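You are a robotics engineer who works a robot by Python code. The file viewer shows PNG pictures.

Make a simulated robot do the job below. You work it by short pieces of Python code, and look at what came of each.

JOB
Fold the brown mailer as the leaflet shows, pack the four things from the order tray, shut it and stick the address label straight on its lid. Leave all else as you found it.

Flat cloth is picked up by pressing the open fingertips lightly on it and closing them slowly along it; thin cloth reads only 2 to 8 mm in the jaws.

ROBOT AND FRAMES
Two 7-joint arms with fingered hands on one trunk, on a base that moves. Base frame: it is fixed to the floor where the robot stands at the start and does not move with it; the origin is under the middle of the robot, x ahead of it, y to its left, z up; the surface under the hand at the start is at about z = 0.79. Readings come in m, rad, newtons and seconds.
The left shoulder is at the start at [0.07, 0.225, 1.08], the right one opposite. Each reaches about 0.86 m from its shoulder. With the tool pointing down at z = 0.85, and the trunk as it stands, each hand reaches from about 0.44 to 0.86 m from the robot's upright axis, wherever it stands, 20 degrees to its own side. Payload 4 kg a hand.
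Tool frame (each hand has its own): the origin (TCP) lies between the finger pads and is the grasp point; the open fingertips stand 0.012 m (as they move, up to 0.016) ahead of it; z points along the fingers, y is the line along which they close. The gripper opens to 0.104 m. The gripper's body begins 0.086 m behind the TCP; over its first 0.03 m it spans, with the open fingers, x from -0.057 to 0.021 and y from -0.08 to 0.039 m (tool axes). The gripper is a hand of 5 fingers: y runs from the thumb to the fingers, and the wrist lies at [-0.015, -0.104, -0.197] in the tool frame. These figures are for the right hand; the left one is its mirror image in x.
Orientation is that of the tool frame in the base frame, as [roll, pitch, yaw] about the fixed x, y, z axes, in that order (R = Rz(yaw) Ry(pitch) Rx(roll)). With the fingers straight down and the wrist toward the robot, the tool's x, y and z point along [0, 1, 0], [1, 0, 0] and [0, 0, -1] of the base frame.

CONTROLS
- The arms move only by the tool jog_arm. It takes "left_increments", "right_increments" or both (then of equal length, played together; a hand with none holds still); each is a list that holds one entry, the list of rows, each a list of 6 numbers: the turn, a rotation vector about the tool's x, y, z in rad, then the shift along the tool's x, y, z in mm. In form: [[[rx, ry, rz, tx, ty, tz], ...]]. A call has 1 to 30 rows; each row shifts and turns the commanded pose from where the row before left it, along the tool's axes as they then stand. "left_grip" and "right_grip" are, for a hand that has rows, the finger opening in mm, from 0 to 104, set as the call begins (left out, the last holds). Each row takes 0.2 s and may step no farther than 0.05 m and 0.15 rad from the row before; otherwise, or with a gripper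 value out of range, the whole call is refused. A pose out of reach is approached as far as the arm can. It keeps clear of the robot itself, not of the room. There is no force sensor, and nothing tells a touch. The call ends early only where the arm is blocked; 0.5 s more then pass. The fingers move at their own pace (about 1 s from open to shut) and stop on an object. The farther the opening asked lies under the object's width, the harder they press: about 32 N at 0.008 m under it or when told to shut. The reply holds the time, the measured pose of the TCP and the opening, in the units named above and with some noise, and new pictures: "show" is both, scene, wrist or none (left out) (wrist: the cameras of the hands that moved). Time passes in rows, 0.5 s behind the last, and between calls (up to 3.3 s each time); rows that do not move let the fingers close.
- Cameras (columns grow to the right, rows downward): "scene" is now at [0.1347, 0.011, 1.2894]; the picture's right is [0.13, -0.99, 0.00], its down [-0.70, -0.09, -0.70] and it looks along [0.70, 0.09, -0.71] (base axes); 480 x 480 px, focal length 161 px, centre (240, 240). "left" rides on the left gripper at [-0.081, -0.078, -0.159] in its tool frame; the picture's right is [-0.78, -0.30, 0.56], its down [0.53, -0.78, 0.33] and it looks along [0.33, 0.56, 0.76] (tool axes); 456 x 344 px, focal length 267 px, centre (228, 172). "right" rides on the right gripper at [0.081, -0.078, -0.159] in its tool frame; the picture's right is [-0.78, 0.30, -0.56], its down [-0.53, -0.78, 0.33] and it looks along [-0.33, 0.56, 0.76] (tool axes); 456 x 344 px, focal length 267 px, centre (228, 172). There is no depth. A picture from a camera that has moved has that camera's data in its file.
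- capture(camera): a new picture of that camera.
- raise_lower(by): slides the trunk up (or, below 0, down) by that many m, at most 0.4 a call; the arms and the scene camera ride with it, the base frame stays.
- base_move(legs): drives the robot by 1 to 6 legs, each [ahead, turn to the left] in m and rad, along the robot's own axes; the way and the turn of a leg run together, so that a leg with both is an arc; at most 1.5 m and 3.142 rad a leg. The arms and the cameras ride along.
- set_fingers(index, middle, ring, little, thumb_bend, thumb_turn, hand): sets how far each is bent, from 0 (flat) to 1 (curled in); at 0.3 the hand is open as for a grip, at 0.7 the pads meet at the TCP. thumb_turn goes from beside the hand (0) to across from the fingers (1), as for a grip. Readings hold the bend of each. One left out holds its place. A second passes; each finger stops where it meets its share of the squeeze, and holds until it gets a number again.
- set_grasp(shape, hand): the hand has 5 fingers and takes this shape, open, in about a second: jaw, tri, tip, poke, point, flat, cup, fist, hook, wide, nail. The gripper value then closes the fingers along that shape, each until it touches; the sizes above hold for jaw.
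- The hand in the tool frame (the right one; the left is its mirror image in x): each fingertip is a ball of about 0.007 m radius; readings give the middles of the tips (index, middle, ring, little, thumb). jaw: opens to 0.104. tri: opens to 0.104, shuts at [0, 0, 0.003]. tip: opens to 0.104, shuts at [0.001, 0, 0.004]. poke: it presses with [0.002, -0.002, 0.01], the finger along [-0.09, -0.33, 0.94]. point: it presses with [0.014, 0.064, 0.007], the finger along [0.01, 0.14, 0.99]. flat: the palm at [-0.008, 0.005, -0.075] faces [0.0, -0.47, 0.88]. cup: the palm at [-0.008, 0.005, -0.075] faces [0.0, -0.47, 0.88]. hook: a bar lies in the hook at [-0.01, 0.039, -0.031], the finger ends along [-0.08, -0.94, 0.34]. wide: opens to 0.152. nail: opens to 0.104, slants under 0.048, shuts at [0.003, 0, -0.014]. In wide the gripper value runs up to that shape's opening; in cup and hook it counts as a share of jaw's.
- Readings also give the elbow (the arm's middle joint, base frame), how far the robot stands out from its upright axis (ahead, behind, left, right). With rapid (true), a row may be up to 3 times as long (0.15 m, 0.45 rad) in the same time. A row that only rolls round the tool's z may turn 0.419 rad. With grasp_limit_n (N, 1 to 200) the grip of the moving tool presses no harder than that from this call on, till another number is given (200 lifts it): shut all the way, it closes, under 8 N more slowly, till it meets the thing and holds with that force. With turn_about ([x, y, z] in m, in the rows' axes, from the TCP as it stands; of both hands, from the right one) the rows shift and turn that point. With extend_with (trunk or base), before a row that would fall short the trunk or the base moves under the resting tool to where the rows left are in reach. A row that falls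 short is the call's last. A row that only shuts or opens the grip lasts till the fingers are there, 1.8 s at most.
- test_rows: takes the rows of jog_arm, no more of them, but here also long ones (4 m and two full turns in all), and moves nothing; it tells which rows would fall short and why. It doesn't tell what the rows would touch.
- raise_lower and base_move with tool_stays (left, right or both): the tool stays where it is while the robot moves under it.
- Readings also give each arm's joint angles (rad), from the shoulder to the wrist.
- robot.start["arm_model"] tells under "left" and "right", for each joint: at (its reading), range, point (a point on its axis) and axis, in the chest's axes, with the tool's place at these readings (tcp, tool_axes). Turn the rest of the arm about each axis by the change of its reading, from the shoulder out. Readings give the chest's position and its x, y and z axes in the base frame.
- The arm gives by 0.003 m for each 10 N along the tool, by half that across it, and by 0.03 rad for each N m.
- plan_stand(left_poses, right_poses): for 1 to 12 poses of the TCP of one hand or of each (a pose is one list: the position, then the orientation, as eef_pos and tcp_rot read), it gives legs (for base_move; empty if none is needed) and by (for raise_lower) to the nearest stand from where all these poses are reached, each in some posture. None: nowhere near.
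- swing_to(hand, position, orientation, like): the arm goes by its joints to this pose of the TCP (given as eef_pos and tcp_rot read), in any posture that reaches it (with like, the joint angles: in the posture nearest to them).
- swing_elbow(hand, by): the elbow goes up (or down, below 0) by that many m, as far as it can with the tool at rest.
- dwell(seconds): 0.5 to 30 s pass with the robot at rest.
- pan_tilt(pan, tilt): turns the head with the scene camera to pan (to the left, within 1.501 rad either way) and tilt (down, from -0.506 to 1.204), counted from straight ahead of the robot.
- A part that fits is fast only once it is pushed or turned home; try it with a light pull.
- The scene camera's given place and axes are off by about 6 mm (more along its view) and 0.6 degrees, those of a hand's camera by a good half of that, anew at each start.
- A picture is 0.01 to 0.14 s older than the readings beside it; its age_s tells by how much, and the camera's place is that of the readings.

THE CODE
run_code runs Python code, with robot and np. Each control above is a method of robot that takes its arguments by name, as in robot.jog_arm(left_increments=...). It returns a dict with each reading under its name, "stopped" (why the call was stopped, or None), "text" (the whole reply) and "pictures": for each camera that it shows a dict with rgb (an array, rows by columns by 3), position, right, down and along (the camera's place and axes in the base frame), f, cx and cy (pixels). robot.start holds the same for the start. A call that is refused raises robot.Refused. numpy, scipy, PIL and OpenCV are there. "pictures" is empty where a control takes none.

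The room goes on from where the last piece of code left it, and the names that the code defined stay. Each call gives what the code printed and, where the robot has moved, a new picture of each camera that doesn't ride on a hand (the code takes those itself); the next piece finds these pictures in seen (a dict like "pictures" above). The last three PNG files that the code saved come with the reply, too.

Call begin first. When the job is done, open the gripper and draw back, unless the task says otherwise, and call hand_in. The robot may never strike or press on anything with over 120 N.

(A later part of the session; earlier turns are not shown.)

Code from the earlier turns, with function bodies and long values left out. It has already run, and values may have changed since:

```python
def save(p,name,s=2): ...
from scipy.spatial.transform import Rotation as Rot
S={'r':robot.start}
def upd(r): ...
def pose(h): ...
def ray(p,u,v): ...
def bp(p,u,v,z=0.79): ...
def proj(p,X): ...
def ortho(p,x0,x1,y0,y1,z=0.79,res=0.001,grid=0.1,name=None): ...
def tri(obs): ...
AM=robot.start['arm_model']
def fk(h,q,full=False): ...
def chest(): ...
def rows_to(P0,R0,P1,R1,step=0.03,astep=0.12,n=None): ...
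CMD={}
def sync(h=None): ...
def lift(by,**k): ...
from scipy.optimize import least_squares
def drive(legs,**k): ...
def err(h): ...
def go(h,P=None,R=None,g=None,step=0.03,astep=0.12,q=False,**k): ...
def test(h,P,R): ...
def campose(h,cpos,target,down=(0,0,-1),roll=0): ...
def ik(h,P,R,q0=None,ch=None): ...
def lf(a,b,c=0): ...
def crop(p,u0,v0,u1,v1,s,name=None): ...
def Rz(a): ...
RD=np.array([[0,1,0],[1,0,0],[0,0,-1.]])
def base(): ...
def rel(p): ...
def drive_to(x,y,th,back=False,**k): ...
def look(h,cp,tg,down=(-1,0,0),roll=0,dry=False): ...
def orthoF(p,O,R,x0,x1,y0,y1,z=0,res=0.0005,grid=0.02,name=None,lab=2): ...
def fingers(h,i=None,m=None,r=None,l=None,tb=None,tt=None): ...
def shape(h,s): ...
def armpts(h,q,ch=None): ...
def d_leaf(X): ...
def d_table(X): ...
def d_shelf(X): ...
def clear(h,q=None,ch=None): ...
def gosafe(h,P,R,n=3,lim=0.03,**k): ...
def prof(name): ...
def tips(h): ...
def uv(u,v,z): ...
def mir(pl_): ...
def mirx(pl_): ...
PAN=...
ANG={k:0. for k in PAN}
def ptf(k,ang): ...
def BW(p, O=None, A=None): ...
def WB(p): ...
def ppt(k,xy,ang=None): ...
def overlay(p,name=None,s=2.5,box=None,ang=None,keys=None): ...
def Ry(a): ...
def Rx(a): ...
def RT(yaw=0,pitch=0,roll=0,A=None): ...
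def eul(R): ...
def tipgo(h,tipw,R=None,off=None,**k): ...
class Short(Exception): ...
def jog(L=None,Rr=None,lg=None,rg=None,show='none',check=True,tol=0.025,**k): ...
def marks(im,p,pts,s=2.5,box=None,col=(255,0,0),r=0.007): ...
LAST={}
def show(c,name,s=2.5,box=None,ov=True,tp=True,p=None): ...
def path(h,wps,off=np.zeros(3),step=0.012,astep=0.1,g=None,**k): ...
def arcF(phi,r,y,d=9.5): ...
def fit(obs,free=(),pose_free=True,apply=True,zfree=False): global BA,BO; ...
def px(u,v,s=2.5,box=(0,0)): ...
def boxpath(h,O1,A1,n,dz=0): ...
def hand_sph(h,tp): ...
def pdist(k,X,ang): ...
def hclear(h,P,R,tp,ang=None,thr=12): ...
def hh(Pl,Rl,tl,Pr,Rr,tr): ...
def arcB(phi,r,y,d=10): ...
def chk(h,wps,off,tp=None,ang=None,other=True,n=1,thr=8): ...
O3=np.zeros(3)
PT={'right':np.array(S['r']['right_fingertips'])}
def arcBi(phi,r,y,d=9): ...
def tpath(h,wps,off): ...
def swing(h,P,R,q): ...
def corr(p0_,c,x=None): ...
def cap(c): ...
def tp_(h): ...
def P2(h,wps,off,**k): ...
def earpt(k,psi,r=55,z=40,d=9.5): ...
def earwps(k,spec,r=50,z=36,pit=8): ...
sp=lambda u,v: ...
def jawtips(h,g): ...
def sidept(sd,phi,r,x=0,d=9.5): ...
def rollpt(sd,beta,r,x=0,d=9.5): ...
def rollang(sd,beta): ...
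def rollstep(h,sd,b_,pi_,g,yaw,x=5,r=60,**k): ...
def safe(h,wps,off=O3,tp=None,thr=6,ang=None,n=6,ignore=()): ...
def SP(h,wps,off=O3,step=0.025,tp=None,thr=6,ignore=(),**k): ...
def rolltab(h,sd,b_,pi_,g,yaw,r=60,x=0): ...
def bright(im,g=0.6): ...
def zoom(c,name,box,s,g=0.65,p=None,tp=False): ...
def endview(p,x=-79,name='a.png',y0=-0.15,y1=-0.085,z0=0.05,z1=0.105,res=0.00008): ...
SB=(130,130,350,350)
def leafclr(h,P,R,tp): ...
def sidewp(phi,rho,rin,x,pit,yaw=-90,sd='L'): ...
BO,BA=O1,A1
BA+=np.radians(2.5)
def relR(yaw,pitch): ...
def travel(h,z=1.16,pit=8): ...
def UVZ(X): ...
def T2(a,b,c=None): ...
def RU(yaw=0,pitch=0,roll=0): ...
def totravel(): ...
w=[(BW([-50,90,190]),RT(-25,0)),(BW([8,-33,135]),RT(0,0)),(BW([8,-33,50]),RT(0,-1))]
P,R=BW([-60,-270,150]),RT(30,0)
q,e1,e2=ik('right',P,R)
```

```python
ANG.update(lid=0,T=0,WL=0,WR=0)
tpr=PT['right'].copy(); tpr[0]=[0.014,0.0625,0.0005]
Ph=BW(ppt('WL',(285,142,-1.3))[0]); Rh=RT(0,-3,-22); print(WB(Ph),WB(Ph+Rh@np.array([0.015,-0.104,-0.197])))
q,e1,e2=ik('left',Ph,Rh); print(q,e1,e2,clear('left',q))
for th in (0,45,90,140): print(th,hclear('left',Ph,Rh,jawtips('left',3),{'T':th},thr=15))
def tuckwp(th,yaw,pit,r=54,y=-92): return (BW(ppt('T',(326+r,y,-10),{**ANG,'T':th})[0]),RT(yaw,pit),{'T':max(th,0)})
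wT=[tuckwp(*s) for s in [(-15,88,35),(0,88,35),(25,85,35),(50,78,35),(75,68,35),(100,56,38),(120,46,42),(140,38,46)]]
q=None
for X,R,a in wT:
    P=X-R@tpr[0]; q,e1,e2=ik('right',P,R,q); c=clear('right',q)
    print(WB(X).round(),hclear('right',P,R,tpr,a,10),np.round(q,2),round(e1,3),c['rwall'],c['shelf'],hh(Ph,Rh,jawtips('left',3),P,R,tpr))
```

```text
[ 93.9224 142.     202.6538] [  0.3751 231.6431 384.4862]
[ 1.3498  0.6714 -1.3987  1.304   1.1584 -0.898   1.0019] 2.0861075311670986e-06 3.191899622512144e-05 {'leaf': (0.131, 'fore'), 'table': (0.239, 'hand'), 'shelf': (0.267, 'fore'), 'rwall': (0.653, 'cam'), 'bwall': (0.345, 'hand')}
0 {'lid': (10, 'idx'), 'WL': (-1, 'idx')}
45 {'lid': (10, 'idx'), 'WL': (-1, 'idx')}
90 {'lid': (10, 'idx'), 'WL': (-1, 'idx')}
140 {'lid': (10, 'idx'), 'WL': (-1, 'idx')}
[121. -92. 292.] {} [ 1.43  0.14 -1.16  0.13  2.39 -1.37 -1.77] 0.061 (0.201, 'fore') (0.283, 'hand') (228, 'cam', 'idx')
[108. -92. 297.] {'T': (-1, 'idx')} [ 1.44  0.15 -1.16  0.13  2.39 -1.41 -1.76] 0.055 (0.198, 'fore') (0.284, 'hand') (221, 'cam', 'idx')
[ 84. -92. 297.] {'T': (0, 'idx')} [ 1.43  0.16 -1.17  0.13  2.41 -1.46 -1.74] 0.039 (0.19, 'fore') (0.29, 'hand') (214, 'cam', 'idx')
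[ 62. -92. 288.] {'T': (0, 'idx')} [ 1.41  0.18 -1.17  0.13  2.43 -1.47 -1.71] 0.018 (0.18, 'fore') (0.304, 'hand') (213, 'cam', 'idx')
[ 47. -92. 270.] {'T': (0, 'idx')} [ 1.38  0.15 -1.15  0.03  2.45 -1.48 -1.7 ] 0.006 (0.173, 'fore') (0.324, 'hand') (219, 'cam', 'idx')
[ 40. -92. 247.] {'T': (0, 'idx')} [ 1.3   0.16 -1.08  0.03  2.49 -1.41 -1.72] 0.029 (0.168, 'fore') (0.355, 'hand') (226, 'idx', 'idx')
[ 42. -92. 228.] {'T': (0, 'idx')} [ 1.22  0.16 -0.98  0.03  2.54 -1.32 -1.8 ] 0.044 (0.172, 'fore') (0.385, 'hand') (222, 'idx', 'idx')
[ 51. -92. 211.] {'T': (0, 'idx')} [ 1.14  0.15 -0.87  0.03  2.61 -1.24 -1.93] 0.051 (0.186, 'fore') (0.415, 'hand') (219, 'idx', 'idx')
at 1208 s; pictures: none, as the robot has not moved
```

```python
import inspect
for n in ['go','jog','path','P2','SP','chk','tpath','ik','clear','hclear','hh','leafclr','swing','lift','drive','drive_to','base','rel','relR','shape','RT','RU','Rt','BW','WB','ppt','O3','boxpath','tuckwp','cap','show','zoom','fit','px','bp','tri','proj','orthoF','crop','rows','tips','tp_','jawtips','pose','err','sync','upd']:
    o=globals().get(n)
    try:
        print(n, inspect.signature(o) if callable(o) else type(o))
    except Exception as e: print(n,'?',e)
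print(PAN); print(ANG); print(BO,BA)
print(tpr)
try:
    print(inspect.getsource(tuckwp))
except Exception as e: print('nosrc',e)
show('scene','a.png',s=4,box=SB)
```

```text
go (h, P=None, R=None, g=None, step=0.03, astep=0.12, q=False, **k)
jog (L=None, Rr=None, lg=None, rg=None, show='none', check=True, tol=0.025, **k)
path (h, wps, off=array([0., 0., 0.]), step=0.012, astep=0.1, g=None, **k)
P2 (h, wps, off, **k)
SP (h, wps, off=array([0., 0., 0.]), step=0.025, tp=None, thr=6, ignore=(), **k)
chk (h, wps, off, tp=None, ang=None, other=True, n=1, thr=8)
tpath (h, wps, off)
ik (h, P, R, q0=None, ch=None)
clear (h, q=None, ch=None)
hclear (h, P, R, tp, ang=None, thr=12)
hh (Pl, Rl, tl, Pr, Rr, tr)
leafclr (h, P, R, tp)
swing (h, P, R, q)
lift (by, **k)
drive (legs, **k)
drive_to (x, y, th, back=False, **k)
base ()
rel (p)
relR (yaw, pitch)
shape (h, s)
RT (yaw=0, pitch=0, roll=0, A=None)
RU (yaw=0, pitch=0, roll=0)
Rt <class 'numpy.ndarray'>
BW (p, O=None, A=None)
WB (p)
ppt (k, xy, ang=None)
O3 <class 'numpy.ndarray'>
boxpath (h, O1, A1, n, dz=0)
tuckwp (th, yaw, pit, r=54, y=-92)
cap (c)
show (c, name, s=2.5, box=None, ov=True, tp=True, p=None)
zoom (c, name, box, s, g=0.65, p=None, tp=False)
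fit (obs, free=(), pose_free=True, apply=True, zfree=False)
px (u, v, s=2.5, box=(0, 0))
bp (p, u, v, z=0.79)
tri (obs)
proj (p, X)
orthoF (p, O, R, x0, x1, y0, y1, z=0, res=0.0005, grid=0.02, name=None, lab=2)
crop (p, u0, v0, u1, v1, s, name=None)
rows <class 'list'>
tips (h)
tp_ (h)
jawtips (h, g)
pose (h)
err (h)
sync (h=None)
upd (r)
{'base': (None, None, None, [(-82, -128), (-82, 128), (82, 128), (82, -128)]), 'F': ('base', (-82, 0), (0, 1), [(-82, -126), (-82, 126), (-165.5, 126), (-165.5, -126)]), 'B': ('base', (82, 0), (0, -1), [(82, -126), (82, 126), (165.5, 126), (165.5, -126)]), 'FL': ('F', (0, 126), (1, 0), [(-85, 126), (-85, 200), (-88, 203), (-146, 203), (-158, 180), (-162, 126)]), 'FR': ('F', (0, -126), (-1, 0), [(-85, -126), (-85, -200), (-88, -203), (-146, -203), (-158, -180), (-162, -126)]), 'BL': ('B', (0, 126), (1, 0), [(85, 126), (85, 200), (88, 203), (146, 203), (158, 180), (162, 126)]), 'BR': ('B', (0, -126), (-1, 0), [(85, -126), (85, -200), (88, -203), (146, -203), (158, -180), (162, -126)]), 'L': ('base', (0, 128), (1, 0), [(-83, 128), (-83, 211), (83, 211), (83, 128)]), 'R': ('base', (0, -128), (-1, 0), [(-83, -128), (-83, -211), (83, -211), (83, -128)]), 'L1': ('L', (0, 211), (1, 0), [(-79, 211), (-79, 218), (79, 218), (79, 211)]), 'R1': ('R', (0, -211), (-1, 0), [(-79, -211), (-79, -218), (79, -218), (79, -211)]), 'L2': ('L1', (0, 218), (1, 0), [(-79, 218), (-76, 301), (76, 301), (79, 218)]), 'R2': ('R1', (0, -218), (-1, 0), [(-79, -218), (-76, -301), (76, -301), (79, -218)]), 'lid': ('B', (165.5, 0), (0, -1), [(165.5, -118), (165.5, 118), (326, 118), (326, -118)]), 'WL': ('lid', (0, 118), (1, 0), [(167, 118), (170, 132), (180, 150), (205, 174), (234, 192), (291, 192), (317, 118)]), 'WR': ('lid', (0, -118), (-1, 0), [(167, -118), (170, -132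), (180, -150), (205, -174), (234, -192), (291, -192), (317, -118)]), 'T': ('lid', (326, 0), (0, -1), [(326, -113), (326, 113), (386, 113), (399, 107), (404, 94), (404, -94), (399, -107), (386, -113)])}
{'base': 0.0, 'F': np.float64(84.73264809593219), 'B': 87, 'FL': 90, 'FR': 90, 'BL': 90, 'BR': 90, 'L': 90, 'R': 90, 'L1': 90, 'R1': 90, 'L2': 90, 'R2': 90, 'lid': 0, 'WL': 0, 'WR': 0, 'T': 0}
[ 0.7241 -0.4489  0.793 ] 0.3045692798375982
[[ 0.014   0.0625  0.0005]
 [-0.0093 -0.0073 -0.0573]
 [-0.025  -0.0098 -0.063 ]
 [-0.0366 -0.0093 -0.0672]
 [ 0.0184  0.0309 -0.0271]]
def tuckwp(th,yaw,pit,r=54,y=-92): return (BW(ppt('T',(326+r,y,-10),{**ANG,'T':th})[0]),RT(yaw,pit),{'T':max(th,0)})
at 1208 s; pictures: a.png
```

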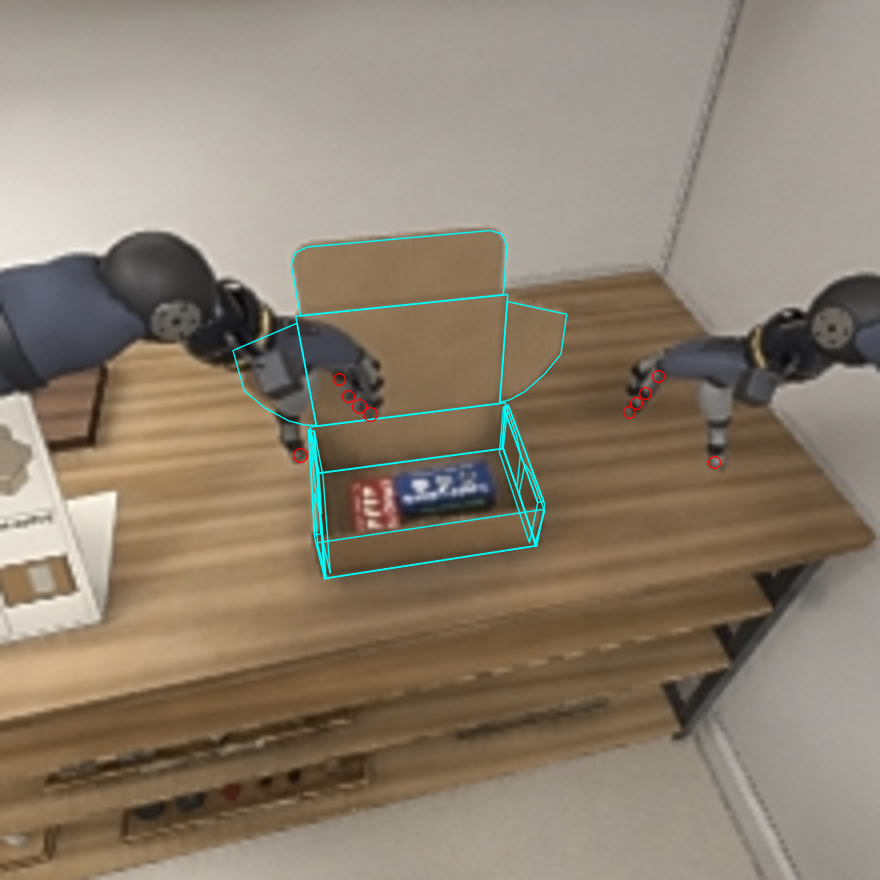

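```python
print({k:v for k,v in S['r'].items() if 'stand' in k or 'chest' in k})
def tk(th,pit,yaw=0,r=62,y=-30,roll=0):
    R=Rz(BA)@Ry(-np.radians(pit))@Rz(np.radians(yaw))@Rx(np.radians(roll))@RD
    return (BW(ppt('T',(326+r,y,-1.3),{**ANG,'T':th})[0]),R,{'T':th})
w1=[tk(0,5),tk(20,22),tk(40,38),tk(60,55),tk(75,67),tk(90,78)]
chk('right',w1,O3,tp=jawtips('right',3),other=False)
q=None
for w_ in w1:
    q,a,b=ik('right',w_[0],w_[1],q); print(q.round(2),round(a,4),round(b,3))
print(np.array(AM['right']['range']).round(2))
print(tpath('right',[(BW([0,-150,380]),RT(0,5))]+w1,O3))
for P,R in [(BW([-60,230,230]),RT(-40,10)),(BW([-40,220,260]),RT(-35,15)),(BW([-60,200,200]),RT(-30,20))]:
    q,a,b=ik('left',P,R); c=P+R@np.array([-0.081,-0.078,-0.159]); al=R@np.array([.33,.56,.76])
    print(round(a,4),clear('left',q),leafclr('left',P,R,tp_('left')),WB(c).round(),(al@Rz(BA)).round(2))
```

```text
{'stands out': [0.71, 0.27, 0.505, 0.539], 'chest position': [0.0921, -0.5517, 1.2413], 'chest axes': [[0.9922, 0.1247, -0.0002], [-0.1247, 0.9922, 0.0], [0.0002, 0.0, 1.0]]}
0 [ 99. -30. 306.] {'T': (-1, 'idx')}   
1 [ 78. -30. 303.] {'T': (-1, 'idx')}   
2 [ 58. -30. 294.] {'T': (-1, 'idx')}   
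3 [ 43. -30. 279.] {'T': (-1, 'idx')}   
4 [ 36. -30. 264.] {'T': (-1, 'idx')}   
5 [ 33. -30. 248.] {'T': (-2, 'idx')}   
[ 1.62  0.09 -1.51  0.91  1.1  -1.08  0.74] 0.0 0.0
[ 1.53  0.29 -1.51  1.37  0.62 -1.03  1.14] 0.0 0.0
[ 1.38  0.38 -1.51  1.6   0.12 -1.05  1.42] 0.0 0.0
[ 1.22  0.42 -1.56  1.66 -0.42 -1.09  1.7 ] 0.0 0.0
[ 1.13  0.4  -1.62  1.59 -0.79 -1.15  1.92] 0.0 0.0
[ 1.08  0.35 -1.7   1.44 -1.07 -1.26  2.13] 0.0 0.0
[[-1.15  2.97]
 [-0.4   2.57]
 [-2.57  2.57]
 [ 0.03  2.51]
 [-2.86  2.86]
 [-2.01  2.01]
 [-3.    3.  ]]
every row is in reach
0.0 {'leaf': (0.129, 'hand'), 'table': (0.274, 'hand'), 'shelf': (0.374, 'hand'), 'rwall': (0.771, 'cam'), 'bwall': (0.497, 'hand')} (0.133, 'lit') [-192.  235.  373.] [ 0.74 -0.19 -0.65]
0.0 {'leaf': (0.136, 'hand'), 'table': (0.301, 'hand'), 'shelf': (0.348, 'hand'), 'rwall': (0.756, 'cam'), 'bwall': (0.486, 'hand')} (0.138, 'lit') [-182.  220.  393.] [ 0.79 -0.15 -0.59]
0.0 {'leaf': (0.147, 'hand'), 'table': (0.238, 'hand'), 'shelf': (0.412, 'hand'), 'rwall': (0.731, 'cam'), 'bwall': (0.515, 'hand')} (0.148, 'lit') [-211.  194.  323.] [ 0.85 -0.11 -0.52]
at 1208 s; pictures: scene
```

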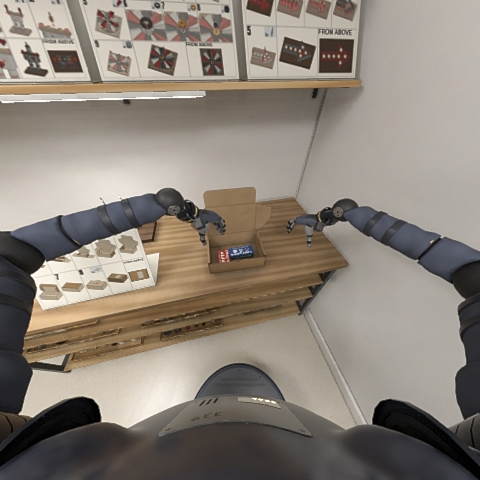

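```python
SP('left',[(BW([-60,220,200]),RT(-35,18))])
SP('right',[(BW([-40,-240,300]),RT(15,5)),(BW([20,-150,375]),RT(5,5)),(BW([93,-30,365]),RT(0,5))],g=56)
print(err('right'),clear('right'),clear('left'))
show('left','l.png',s=2.2); show('right','r.png',s=2.2); show('scene','a.png',s=4,box=SB)
```

```text
(array([-0.8,  0.6,  0.9]), array([0.1, 0.3, 0.1])) {'leaf': (0.382, 'cam'), 'table': (0.413, 'hand'), 'shelf': (0.189, 'hand'), 'rwall': (0.305, 'upper'), 'bwall': (0.371, 'hand')} {'leaf': (0.128, 'hand'), 'table': (0.238, 'hand'), 'shelf': (0.407, 'hand'), 'rwall': (0.763, 'cam'), 'bwall': (0.51, 'hand')}
at 1214 s; pictures: scene, l.png, r.png, a.png
```

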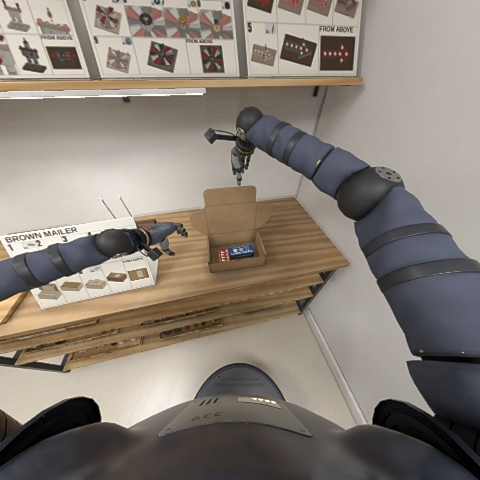

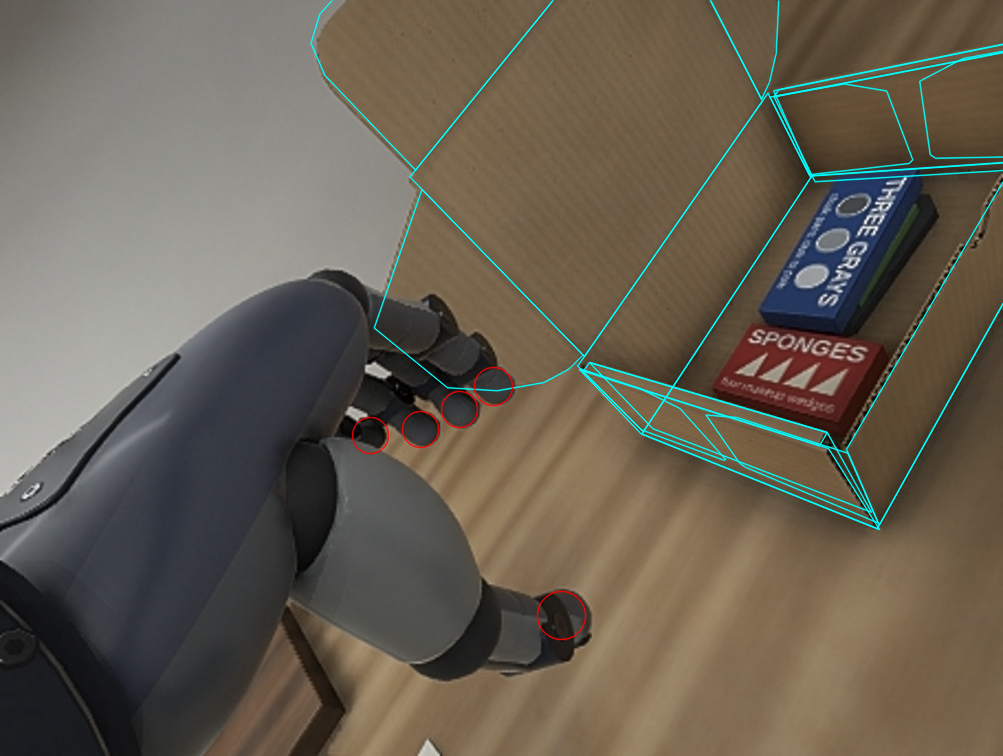

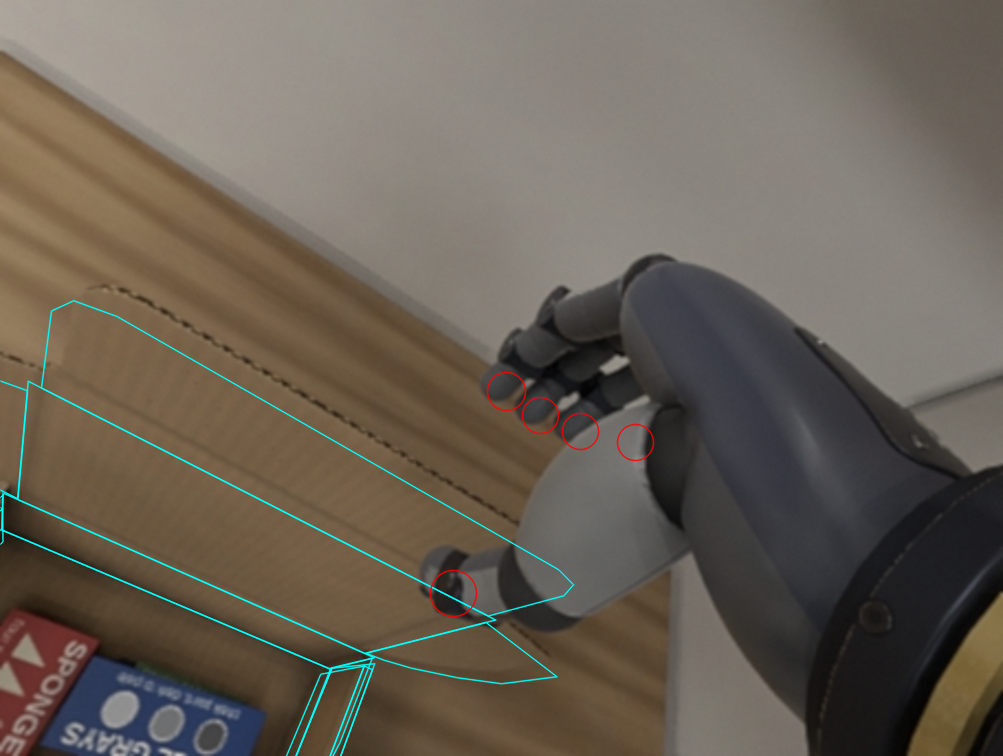

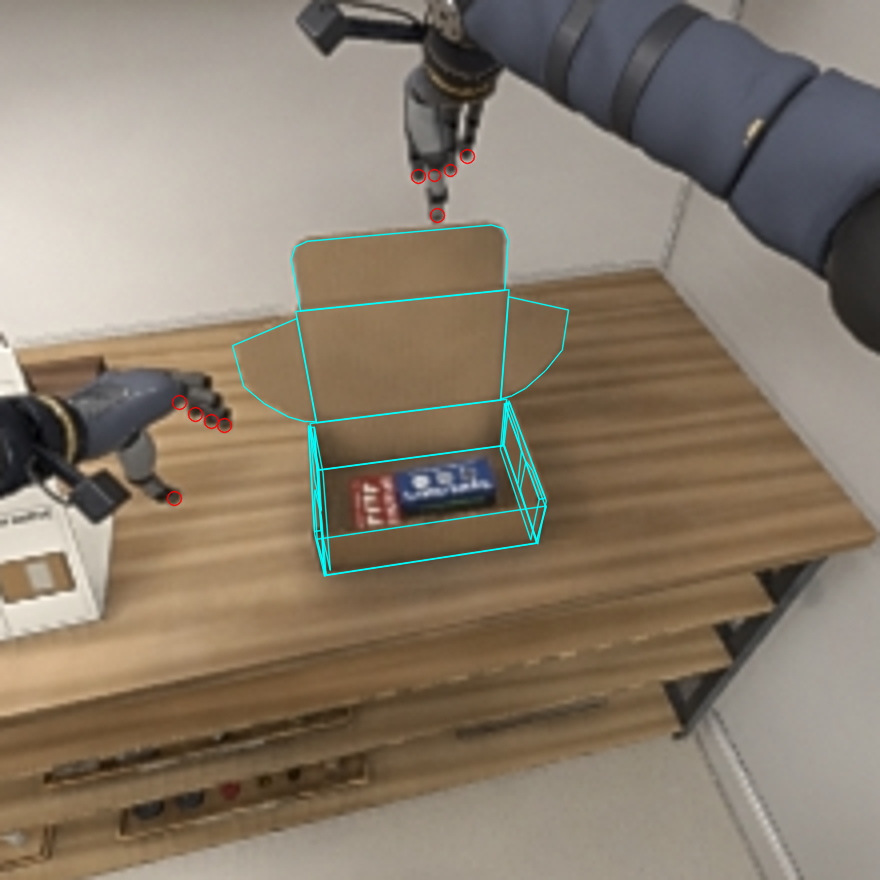

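```python
pr=LAST['right']; pl=LAST['left']
obs=[(pr,'T',((404,-90),(404,90)),px(300,383,2.2)),(pr,'T',((404,-90),(404,90)),px(480,497,2.2)),(pr,'T',((404,-90),(404,90)),px(160,305,2.2))]
fit(obs,free=('lid',),pose_free=False,apply=False)
zoom('left','l.png',(100,0,300,150),5,p=pl)
zoom('right','r.png',(0,110,280,344),3.6,p=pr)
print(ppt('T',[(404,0),(326,0)]))
```

```text
shift [0. 0. 0. 0.] {'lid': np.float64(-2.9)} res [ 1.6 -1.1 -0.5]
[[ 98.8522   0.     321.5587]
 [ 94.77     0.     243.6656]]
at 1214 s; pictures: l.png, r.png
```

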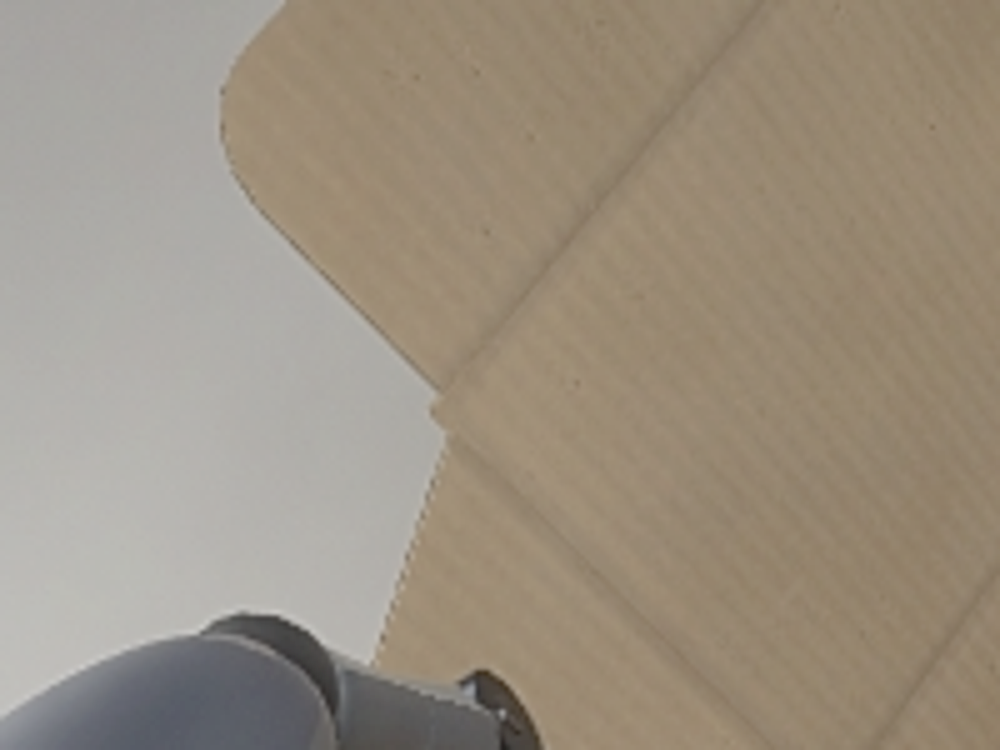

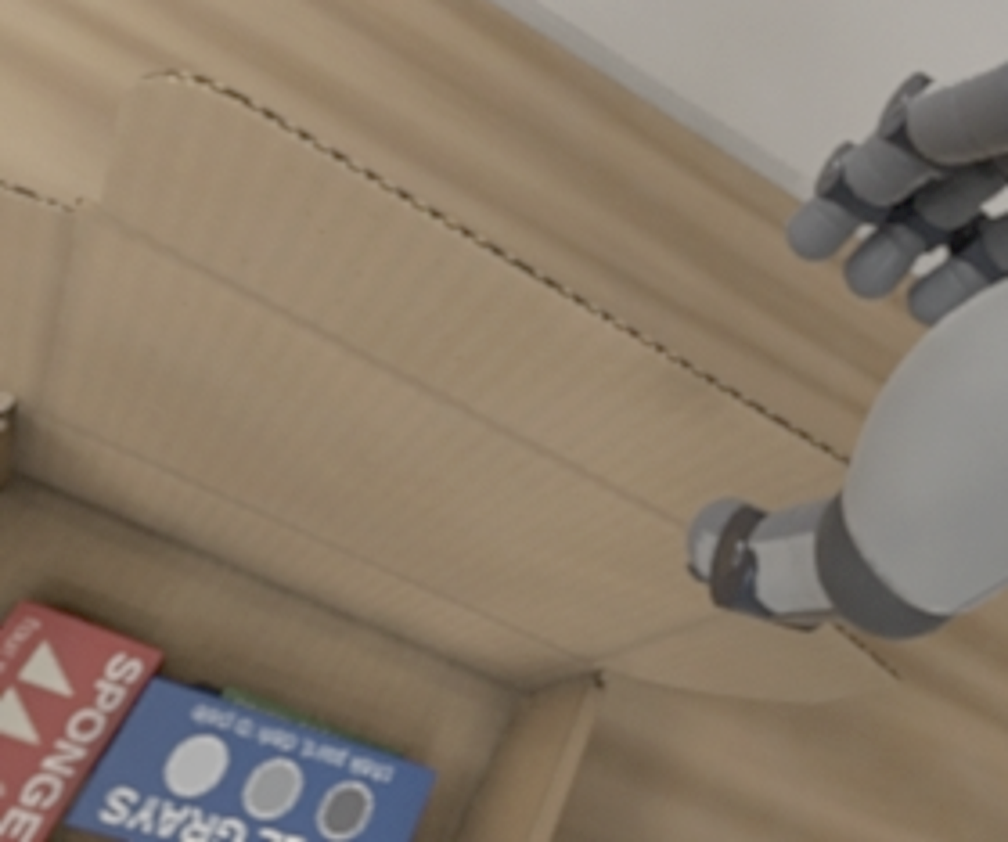

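```python
ANG['lid']=-2
w0=tk(0,0,r=60)
P2('right',[(w0[0]+[0,0,0.05],w0[1]),w0],O3,step=0.012)
go('right',g=0,grasp_limit_n=25); upd(robot.dwell(seconds=0.6))
print({k:v for k,v in S['r'].items() if 'right' in k and ('open' in k or 'grip' in k)},WB(tips('right')).round(1),err('right'))
show('right','r.png',s=2.2)
w=[tk(t,t+p_,r=60) for t,p_ in [(5,3),(10,5),(15,6),(20,6),(25,6),(30,5),(35,4),(40,3),(45,2)]]
P2('right',w,O3,step=0.008,astep=0.07)
ANG['T']=45
print(WB(tips('right')).round(1),err('right'))
show('left','l.png',s=2.2); show('scene','a.png',s=4,box=SB)
```

```text
right at [ 0.8352 -0.4476  1.0953] err [ 0.1 -2.1 -0.6] [ 0.1 -0.1  0.2] w 0.0003
{'right_gripper_width': 0.0003} [[109.8 -24.9 298.5]
 [109.4 -41.8 299.3]
 [107.3 -60.2 302. ]
 [108.4 -73.9 315.1]
 [ 98.6 -30.9 300.4]] (array([ 0.1, -2.1, -0.6]), array([ 0.2, -0. ,  0.3]))
[[ 67.  -20.8 294.6]
 [ 64.4 -37.2 294.2]
 [ 61.9 -53.7 295.8]
 [ 52.6 -69.2 303.2]
 [ 57.1 -25.4 288.1]] (array([-3.5,  2.2,  4.1]), array([-0.2,  0. ,  0.2]))
at 1222 s; pictures: scene, r.png, l.png, a.png
```

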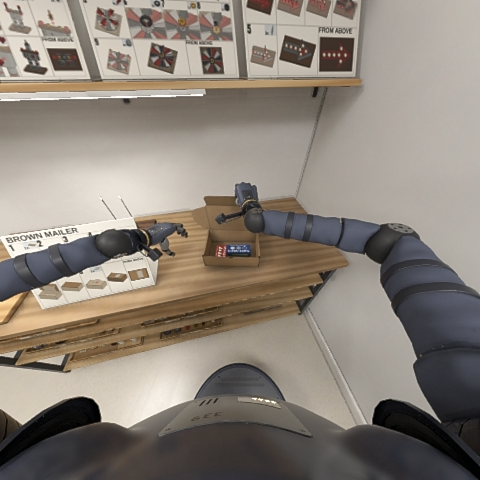

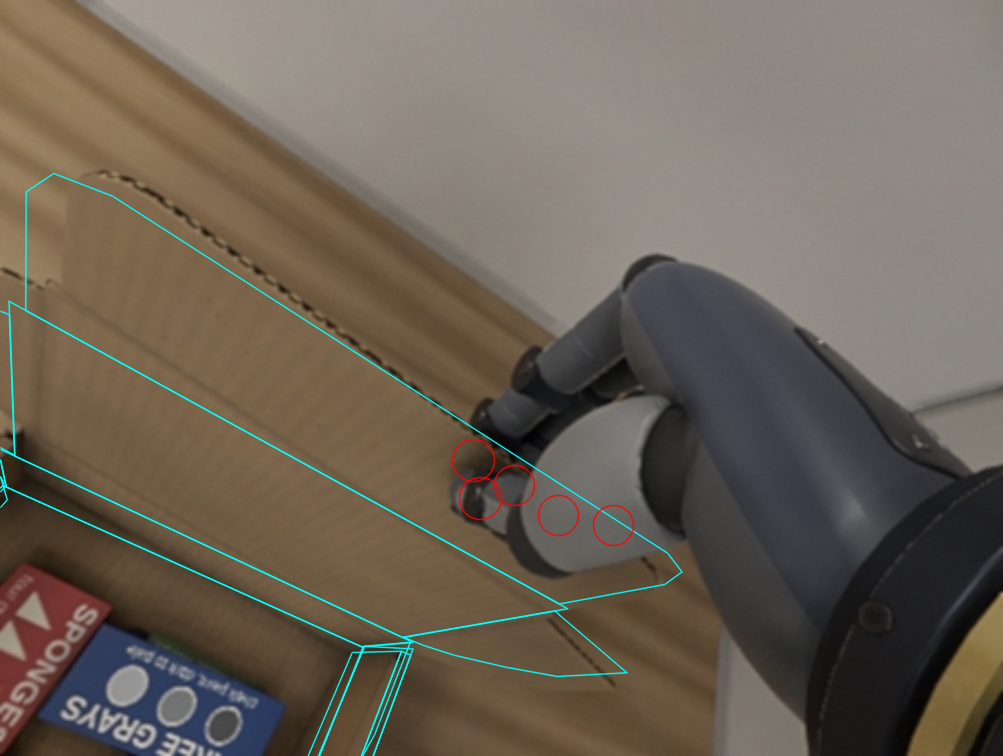

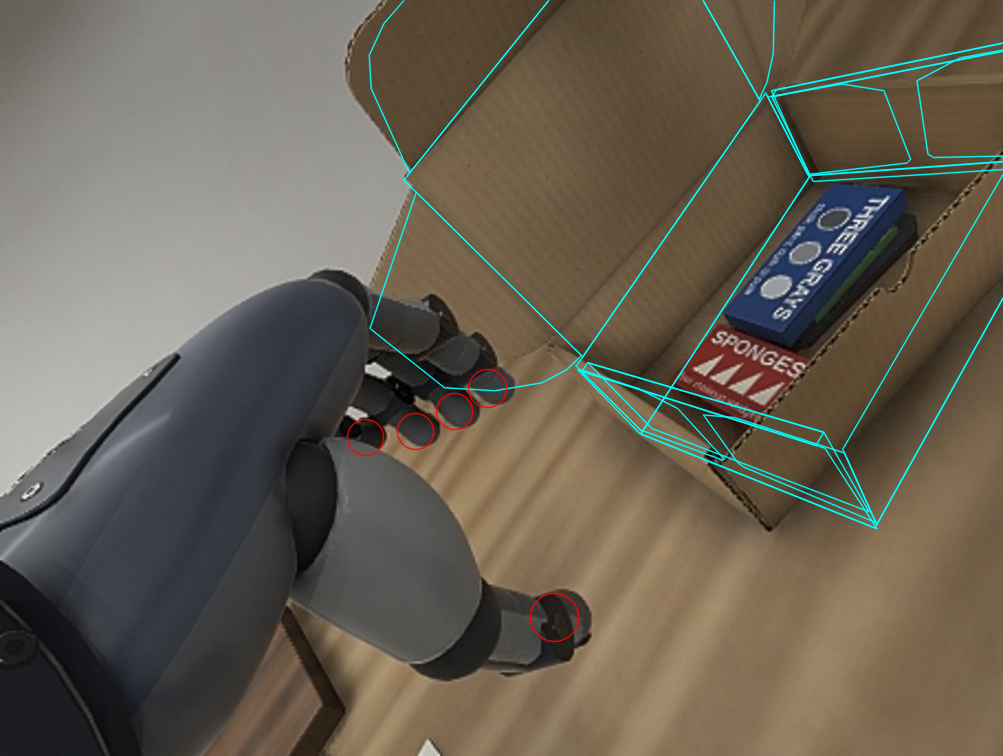

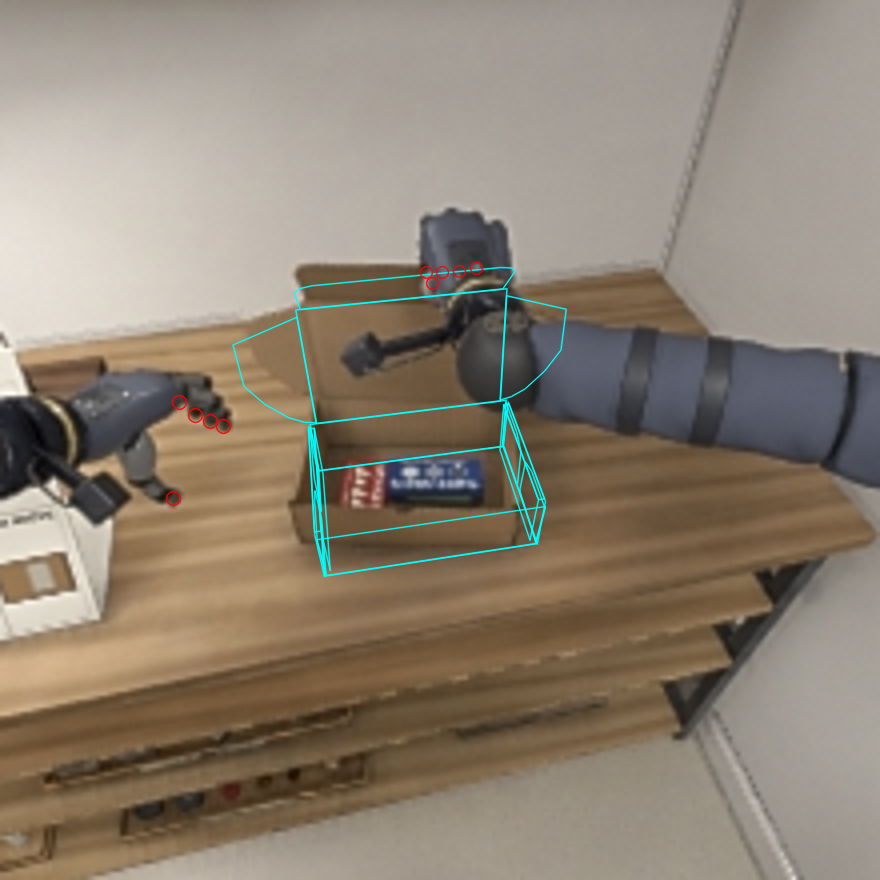

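```python
pl=LAST['left']; ps=LAST['scene']
zoom('left','l.png',(130,0,456,260),3.2,p=pl)
zoom('scene','a.png',(180,175,290,285),8,p=ps)
zoom('right','r.png',(0,0,456,344),2.2)
```

```text
at 1222 s; pictures: l.png, a.png, r.png
```

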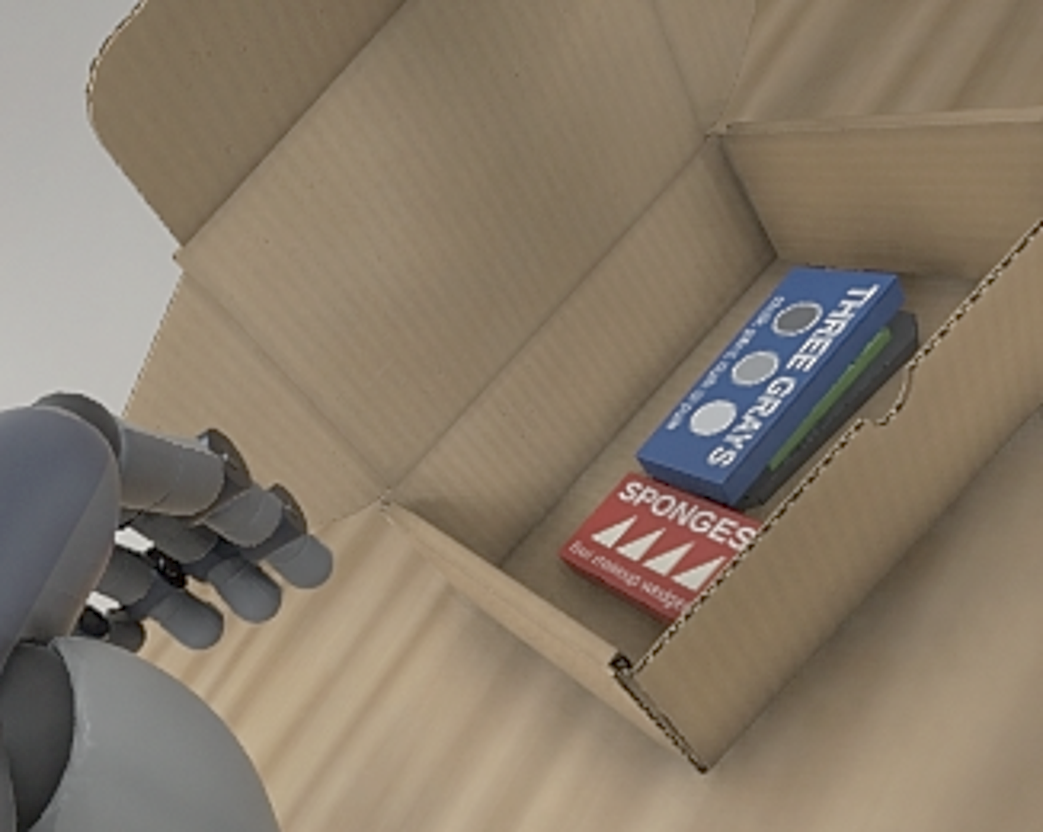

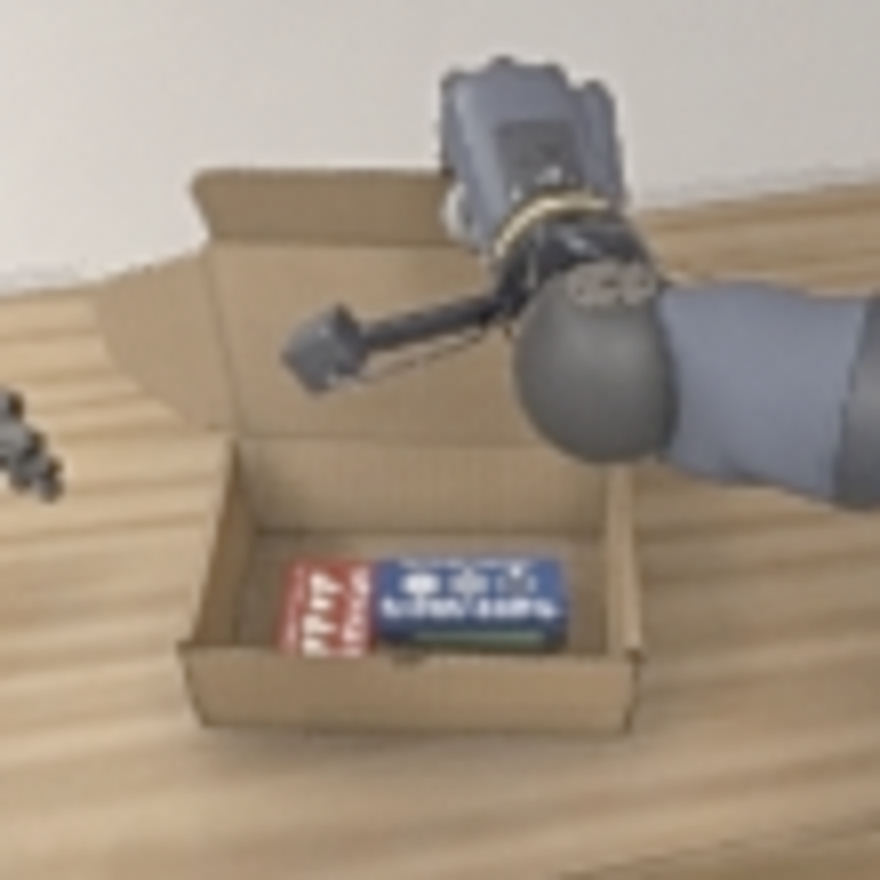

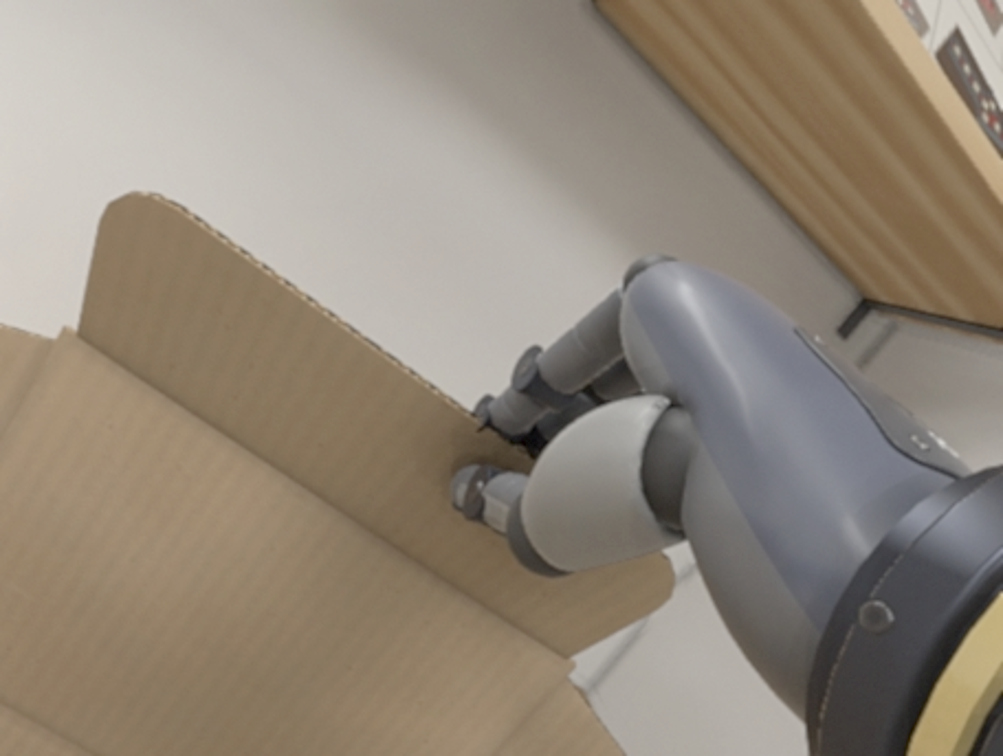

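```python
pr=LAST['right']
def fit6(obs,free=()):
    def unpack(x):
        a=dict(ANG)
        for i,k in enumerate(free): a[k]=x[6+i]
        return a,Rot.from_rotvec(np.radians(x[3:6])).as_matrix(),x[:3]
    def f(x):
        a,R,t=unpack(x); res=[]
        for p,k,xy,uv_ in obs:
            q=proj(p,BW(ppt(k,xy,a)@R.T+t))
            if len(q)==1: res+=list(q[0]-uv_)
            else:
                d=q[1]-q[0]; d/=np.linalg.norm(d); e=np.array(uv_)-q[0]; res.append(d[0]*e[1]-d[1]*e[0])
        return np.r_[res,1e-3*(x-x0)]
    x0=np.r_[np.zeros(6),[ANG[k] for k in free]].astype(float)
    s=least_squares(f,x0); a,R,t=unpack(s.x)
    print('t',t.round(1),'rot',s.x[3:6].round(1),{k:round(a[k],1) for k in free},'res',f(s.x)[:-len(x0)].round(1))
    print('base corners',(ppt('base',PAN['base'][3])@R.T+t).round())
    return a,R,t
L_=lambda u,v:px(u,v,3.2,(130,0)); S_=lambda u,v:px(u,v,8,(180,175)); R_=lambda u,v:px(u,v,2.2)
obs=[(pl,'base',(-84,128,-2),L_(703,771)),(pl,'F',(-165.5,126),L_(615,672)),(pl,'lid',(165.5,120),L_(388,495)),(pl,'lid',(165.5,-120),L_(710,133)),(pl,'base',(81,-121),L_(775,257)),(pl,'lid',(326,118),L_(176,257)),
(ps,'F',(-165.5,126),S_(180,645)),(ps,'F',(-165.5,-126),S_(640,655)),(ps,'base',(-84,128,-2),S_(205,724)),(ps,'base',(-84,-128,-2),S_(630,730)),(ps,'lid',(326,118),S_(208,243)),
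(pr,'lid',(326,118),R_(66,328)),(pr,'lid',(326,-118),R_(574,662)),(pr,'T',((404,-90),(404,90)),R_(300,297)),(ps,'T',((404,-90),(404,90)),S_(330,171))]
a_,R6,t6=fit6(obs,('lid','T'))
print(err('right'))
```

```text
t [20.   9.4 -1.2] rot [ -0.8   2.  -12.2] {'lid': np.float64(6.3), 'T': np.float64(28.2)} res [-0.1  0.2  0.3 -0.8  0.1 -0.  -1.4  1.5  0.2  0.6 -4.   1.7  0.1  0.7 -0.6  0.4 -0.1  1.2 -0.2  1.4 -0.6 -0.8  0.1  2.1  2.8  0.1  0.1 -0.5]
base corners [[ -87.  -98.    4.]
 [ -33.  152.   -1.]
 [ 127.  117.   -6.]
 [  73. -133.   -2.]]
(array([-3.5,  2.2,  4.1]), array([-0.2,  0. ,  0.2]))
at 1222 s; pictures: none, as the robot has not moved
```

```python
Rk,tk_=ptf('T',a_)
Pm=WB(pose('right')[0]); loc=Rk.T@(R6.T@(Pm-t6)-tk_); print('TCP in flap frame',loc.round(1))
# new planar pose
c6=R6@np.array([82,0,0])+t6
A1=BA+np.radians(-12.2); BO=BW([c6[0],c6[1],0])-Rz(A1)@np.array([0.082,0,0]); BA=A1; print(BO,np.degrees(BA))
ANG['lid']=0; ANG['T']=0
Pm=WB(pose('right')[0]); print(Pm.round(1))
rr=loc[0]-326; yy=Pm[1]
wa=tk(15,25,yaw=6,r=rr,y=yy); wb=tk(3,8,yaw=0,r=rr,y=yy)
print(WB(wa[0]).round(),WB(wb[0]).round(), Rot.from_matrix(CMD['right'][1].T@wa[1]).as_rotvec(), tpath('right',[wa,wb],O3))
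for yaw,pit in [(-90,0),(-90,15)]:
  for x in (-45,-30):
    P=BW([x,124.5,55]); R=RT(yaw,pit); q,a,b=ik('left',P,R)
    print(yaw,pit,x,q.round(2),round(a,4),clear('left',q)['leaf'],[hclear('left',P,R,jawtips('left',g_),{'T':t_},8) for g_,t_ in ((45,0),(7,140))])
    for th,pit2 in ((45,45),(90,75),(110,80)):
        w_=tk(th,pit2,r=rr,y=yy); print('   hh',th,hh(P,R,jawtips('left',7),w_[0],w_[1],jawtips('right',2)))
```

```text
TCP in flap frame [391.9 -31.9   6.7]
[ 0.7404 -0.4339  0.793 ] 5.2505343040332955
[ 46.9 -27.  294.2]
[ 82. -27. 308.] [ 96. -27. 310.] [ 0.3882 -0.1056  0.07  ] every row is in reach
-90 0 -45 [ 1.04  0.42 -1.03  0.84  1.66 -1.31 -1.41] 0.0 (0.076, 'fore') [{}, {'FL': (-1, 'thumb'), 'L': (-3, 'thumb'), 'L1': (4, 'lit'), 'L2': (-4, 'idx')}]
   hh 45 (143, 'cam', 'cam')
   hh 90 (91, 'palm', 'cam')
   hh 110 (71, 'idx', 'cam')
-90 0 -30 [ 1.07  0.35 -1.    0.7   1.64 -1.34 -1.48] 0.0 (0.078, 'fore') [{}, {'FL': (-1, 'thumb'), 'BL': (8, 'lit'), 'L': (-3, 'thumb'), 'L1': (4, 'lit'), 'L2': (-4, 'idx')}]
   hh 45 (143, 'cam', 'cam')
   hh 90 (100, 'cam', 'cam')
   hh 110 (84, 'idx', 'cam')
-90 15 -45 [ 1.38  0.4  -2.2   0.66 -0.05  1.14  1.18] 0.0 (0.038, 'fore') [{}, {'FL': (-2, 'thumb'), 'L': (-4, 'thumb'), 'L1': (-3, 'lit'), 'L2': (-5, 'lit')}]
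   hh 45 (189, 'ring', 'thumb')
   hh 90 (99, 'idx', 'cam')
   hh 110 (79, 'idx', 'cam')
-90 15 -30 [ 1.33  0.32 -2.19  0.46 -0.04  1.25  1.18] 0.0001 (0.041, 'fore') [{}, {'FL': (-2, 'thumb'), 'BL': (4, 'lit'), 'L': (-4, 'thumb'), 'L1': (-3, 'lit'), 'L2': (-5, 'lit')}]
   hh 45 (187, 'mid', 'thumb')
   hh 90 (110, 'idx', 'cam')
   hh 110 (91, 'idx', 'cam')
at 1222 s; pictures: scene
```

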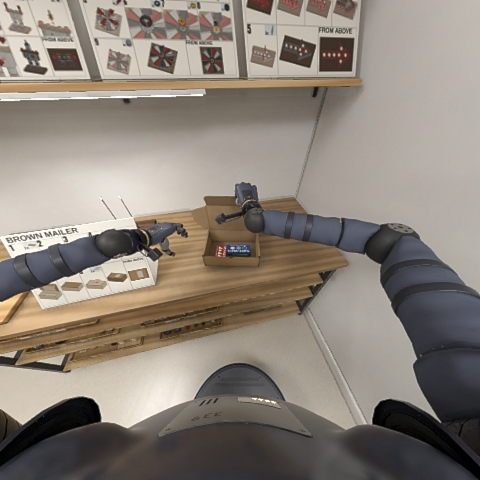

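```python
wa=tk(18,28,yaw=6,r=62,y=-30); wb=tk(0,5,yaw=0,r=62,y=-30)
go('right',g=20,q=True); upd(robot.dwell(seconds=0.5))
P2('right',[wa,wb],O3,step=0.008,astep=0.07,g=50)
print(err('right'))
show('left','l.png',s=2.2); show('right','r.png',s=2.2); show('scene','a.png',s=4,box=SB)
```

```text
(array([ 0.5, -0.8,  0.6]), array([ 0.1, -0. , -0. ]))
at 1227 s; pictures: scene, l.png, r.png, a.png
```

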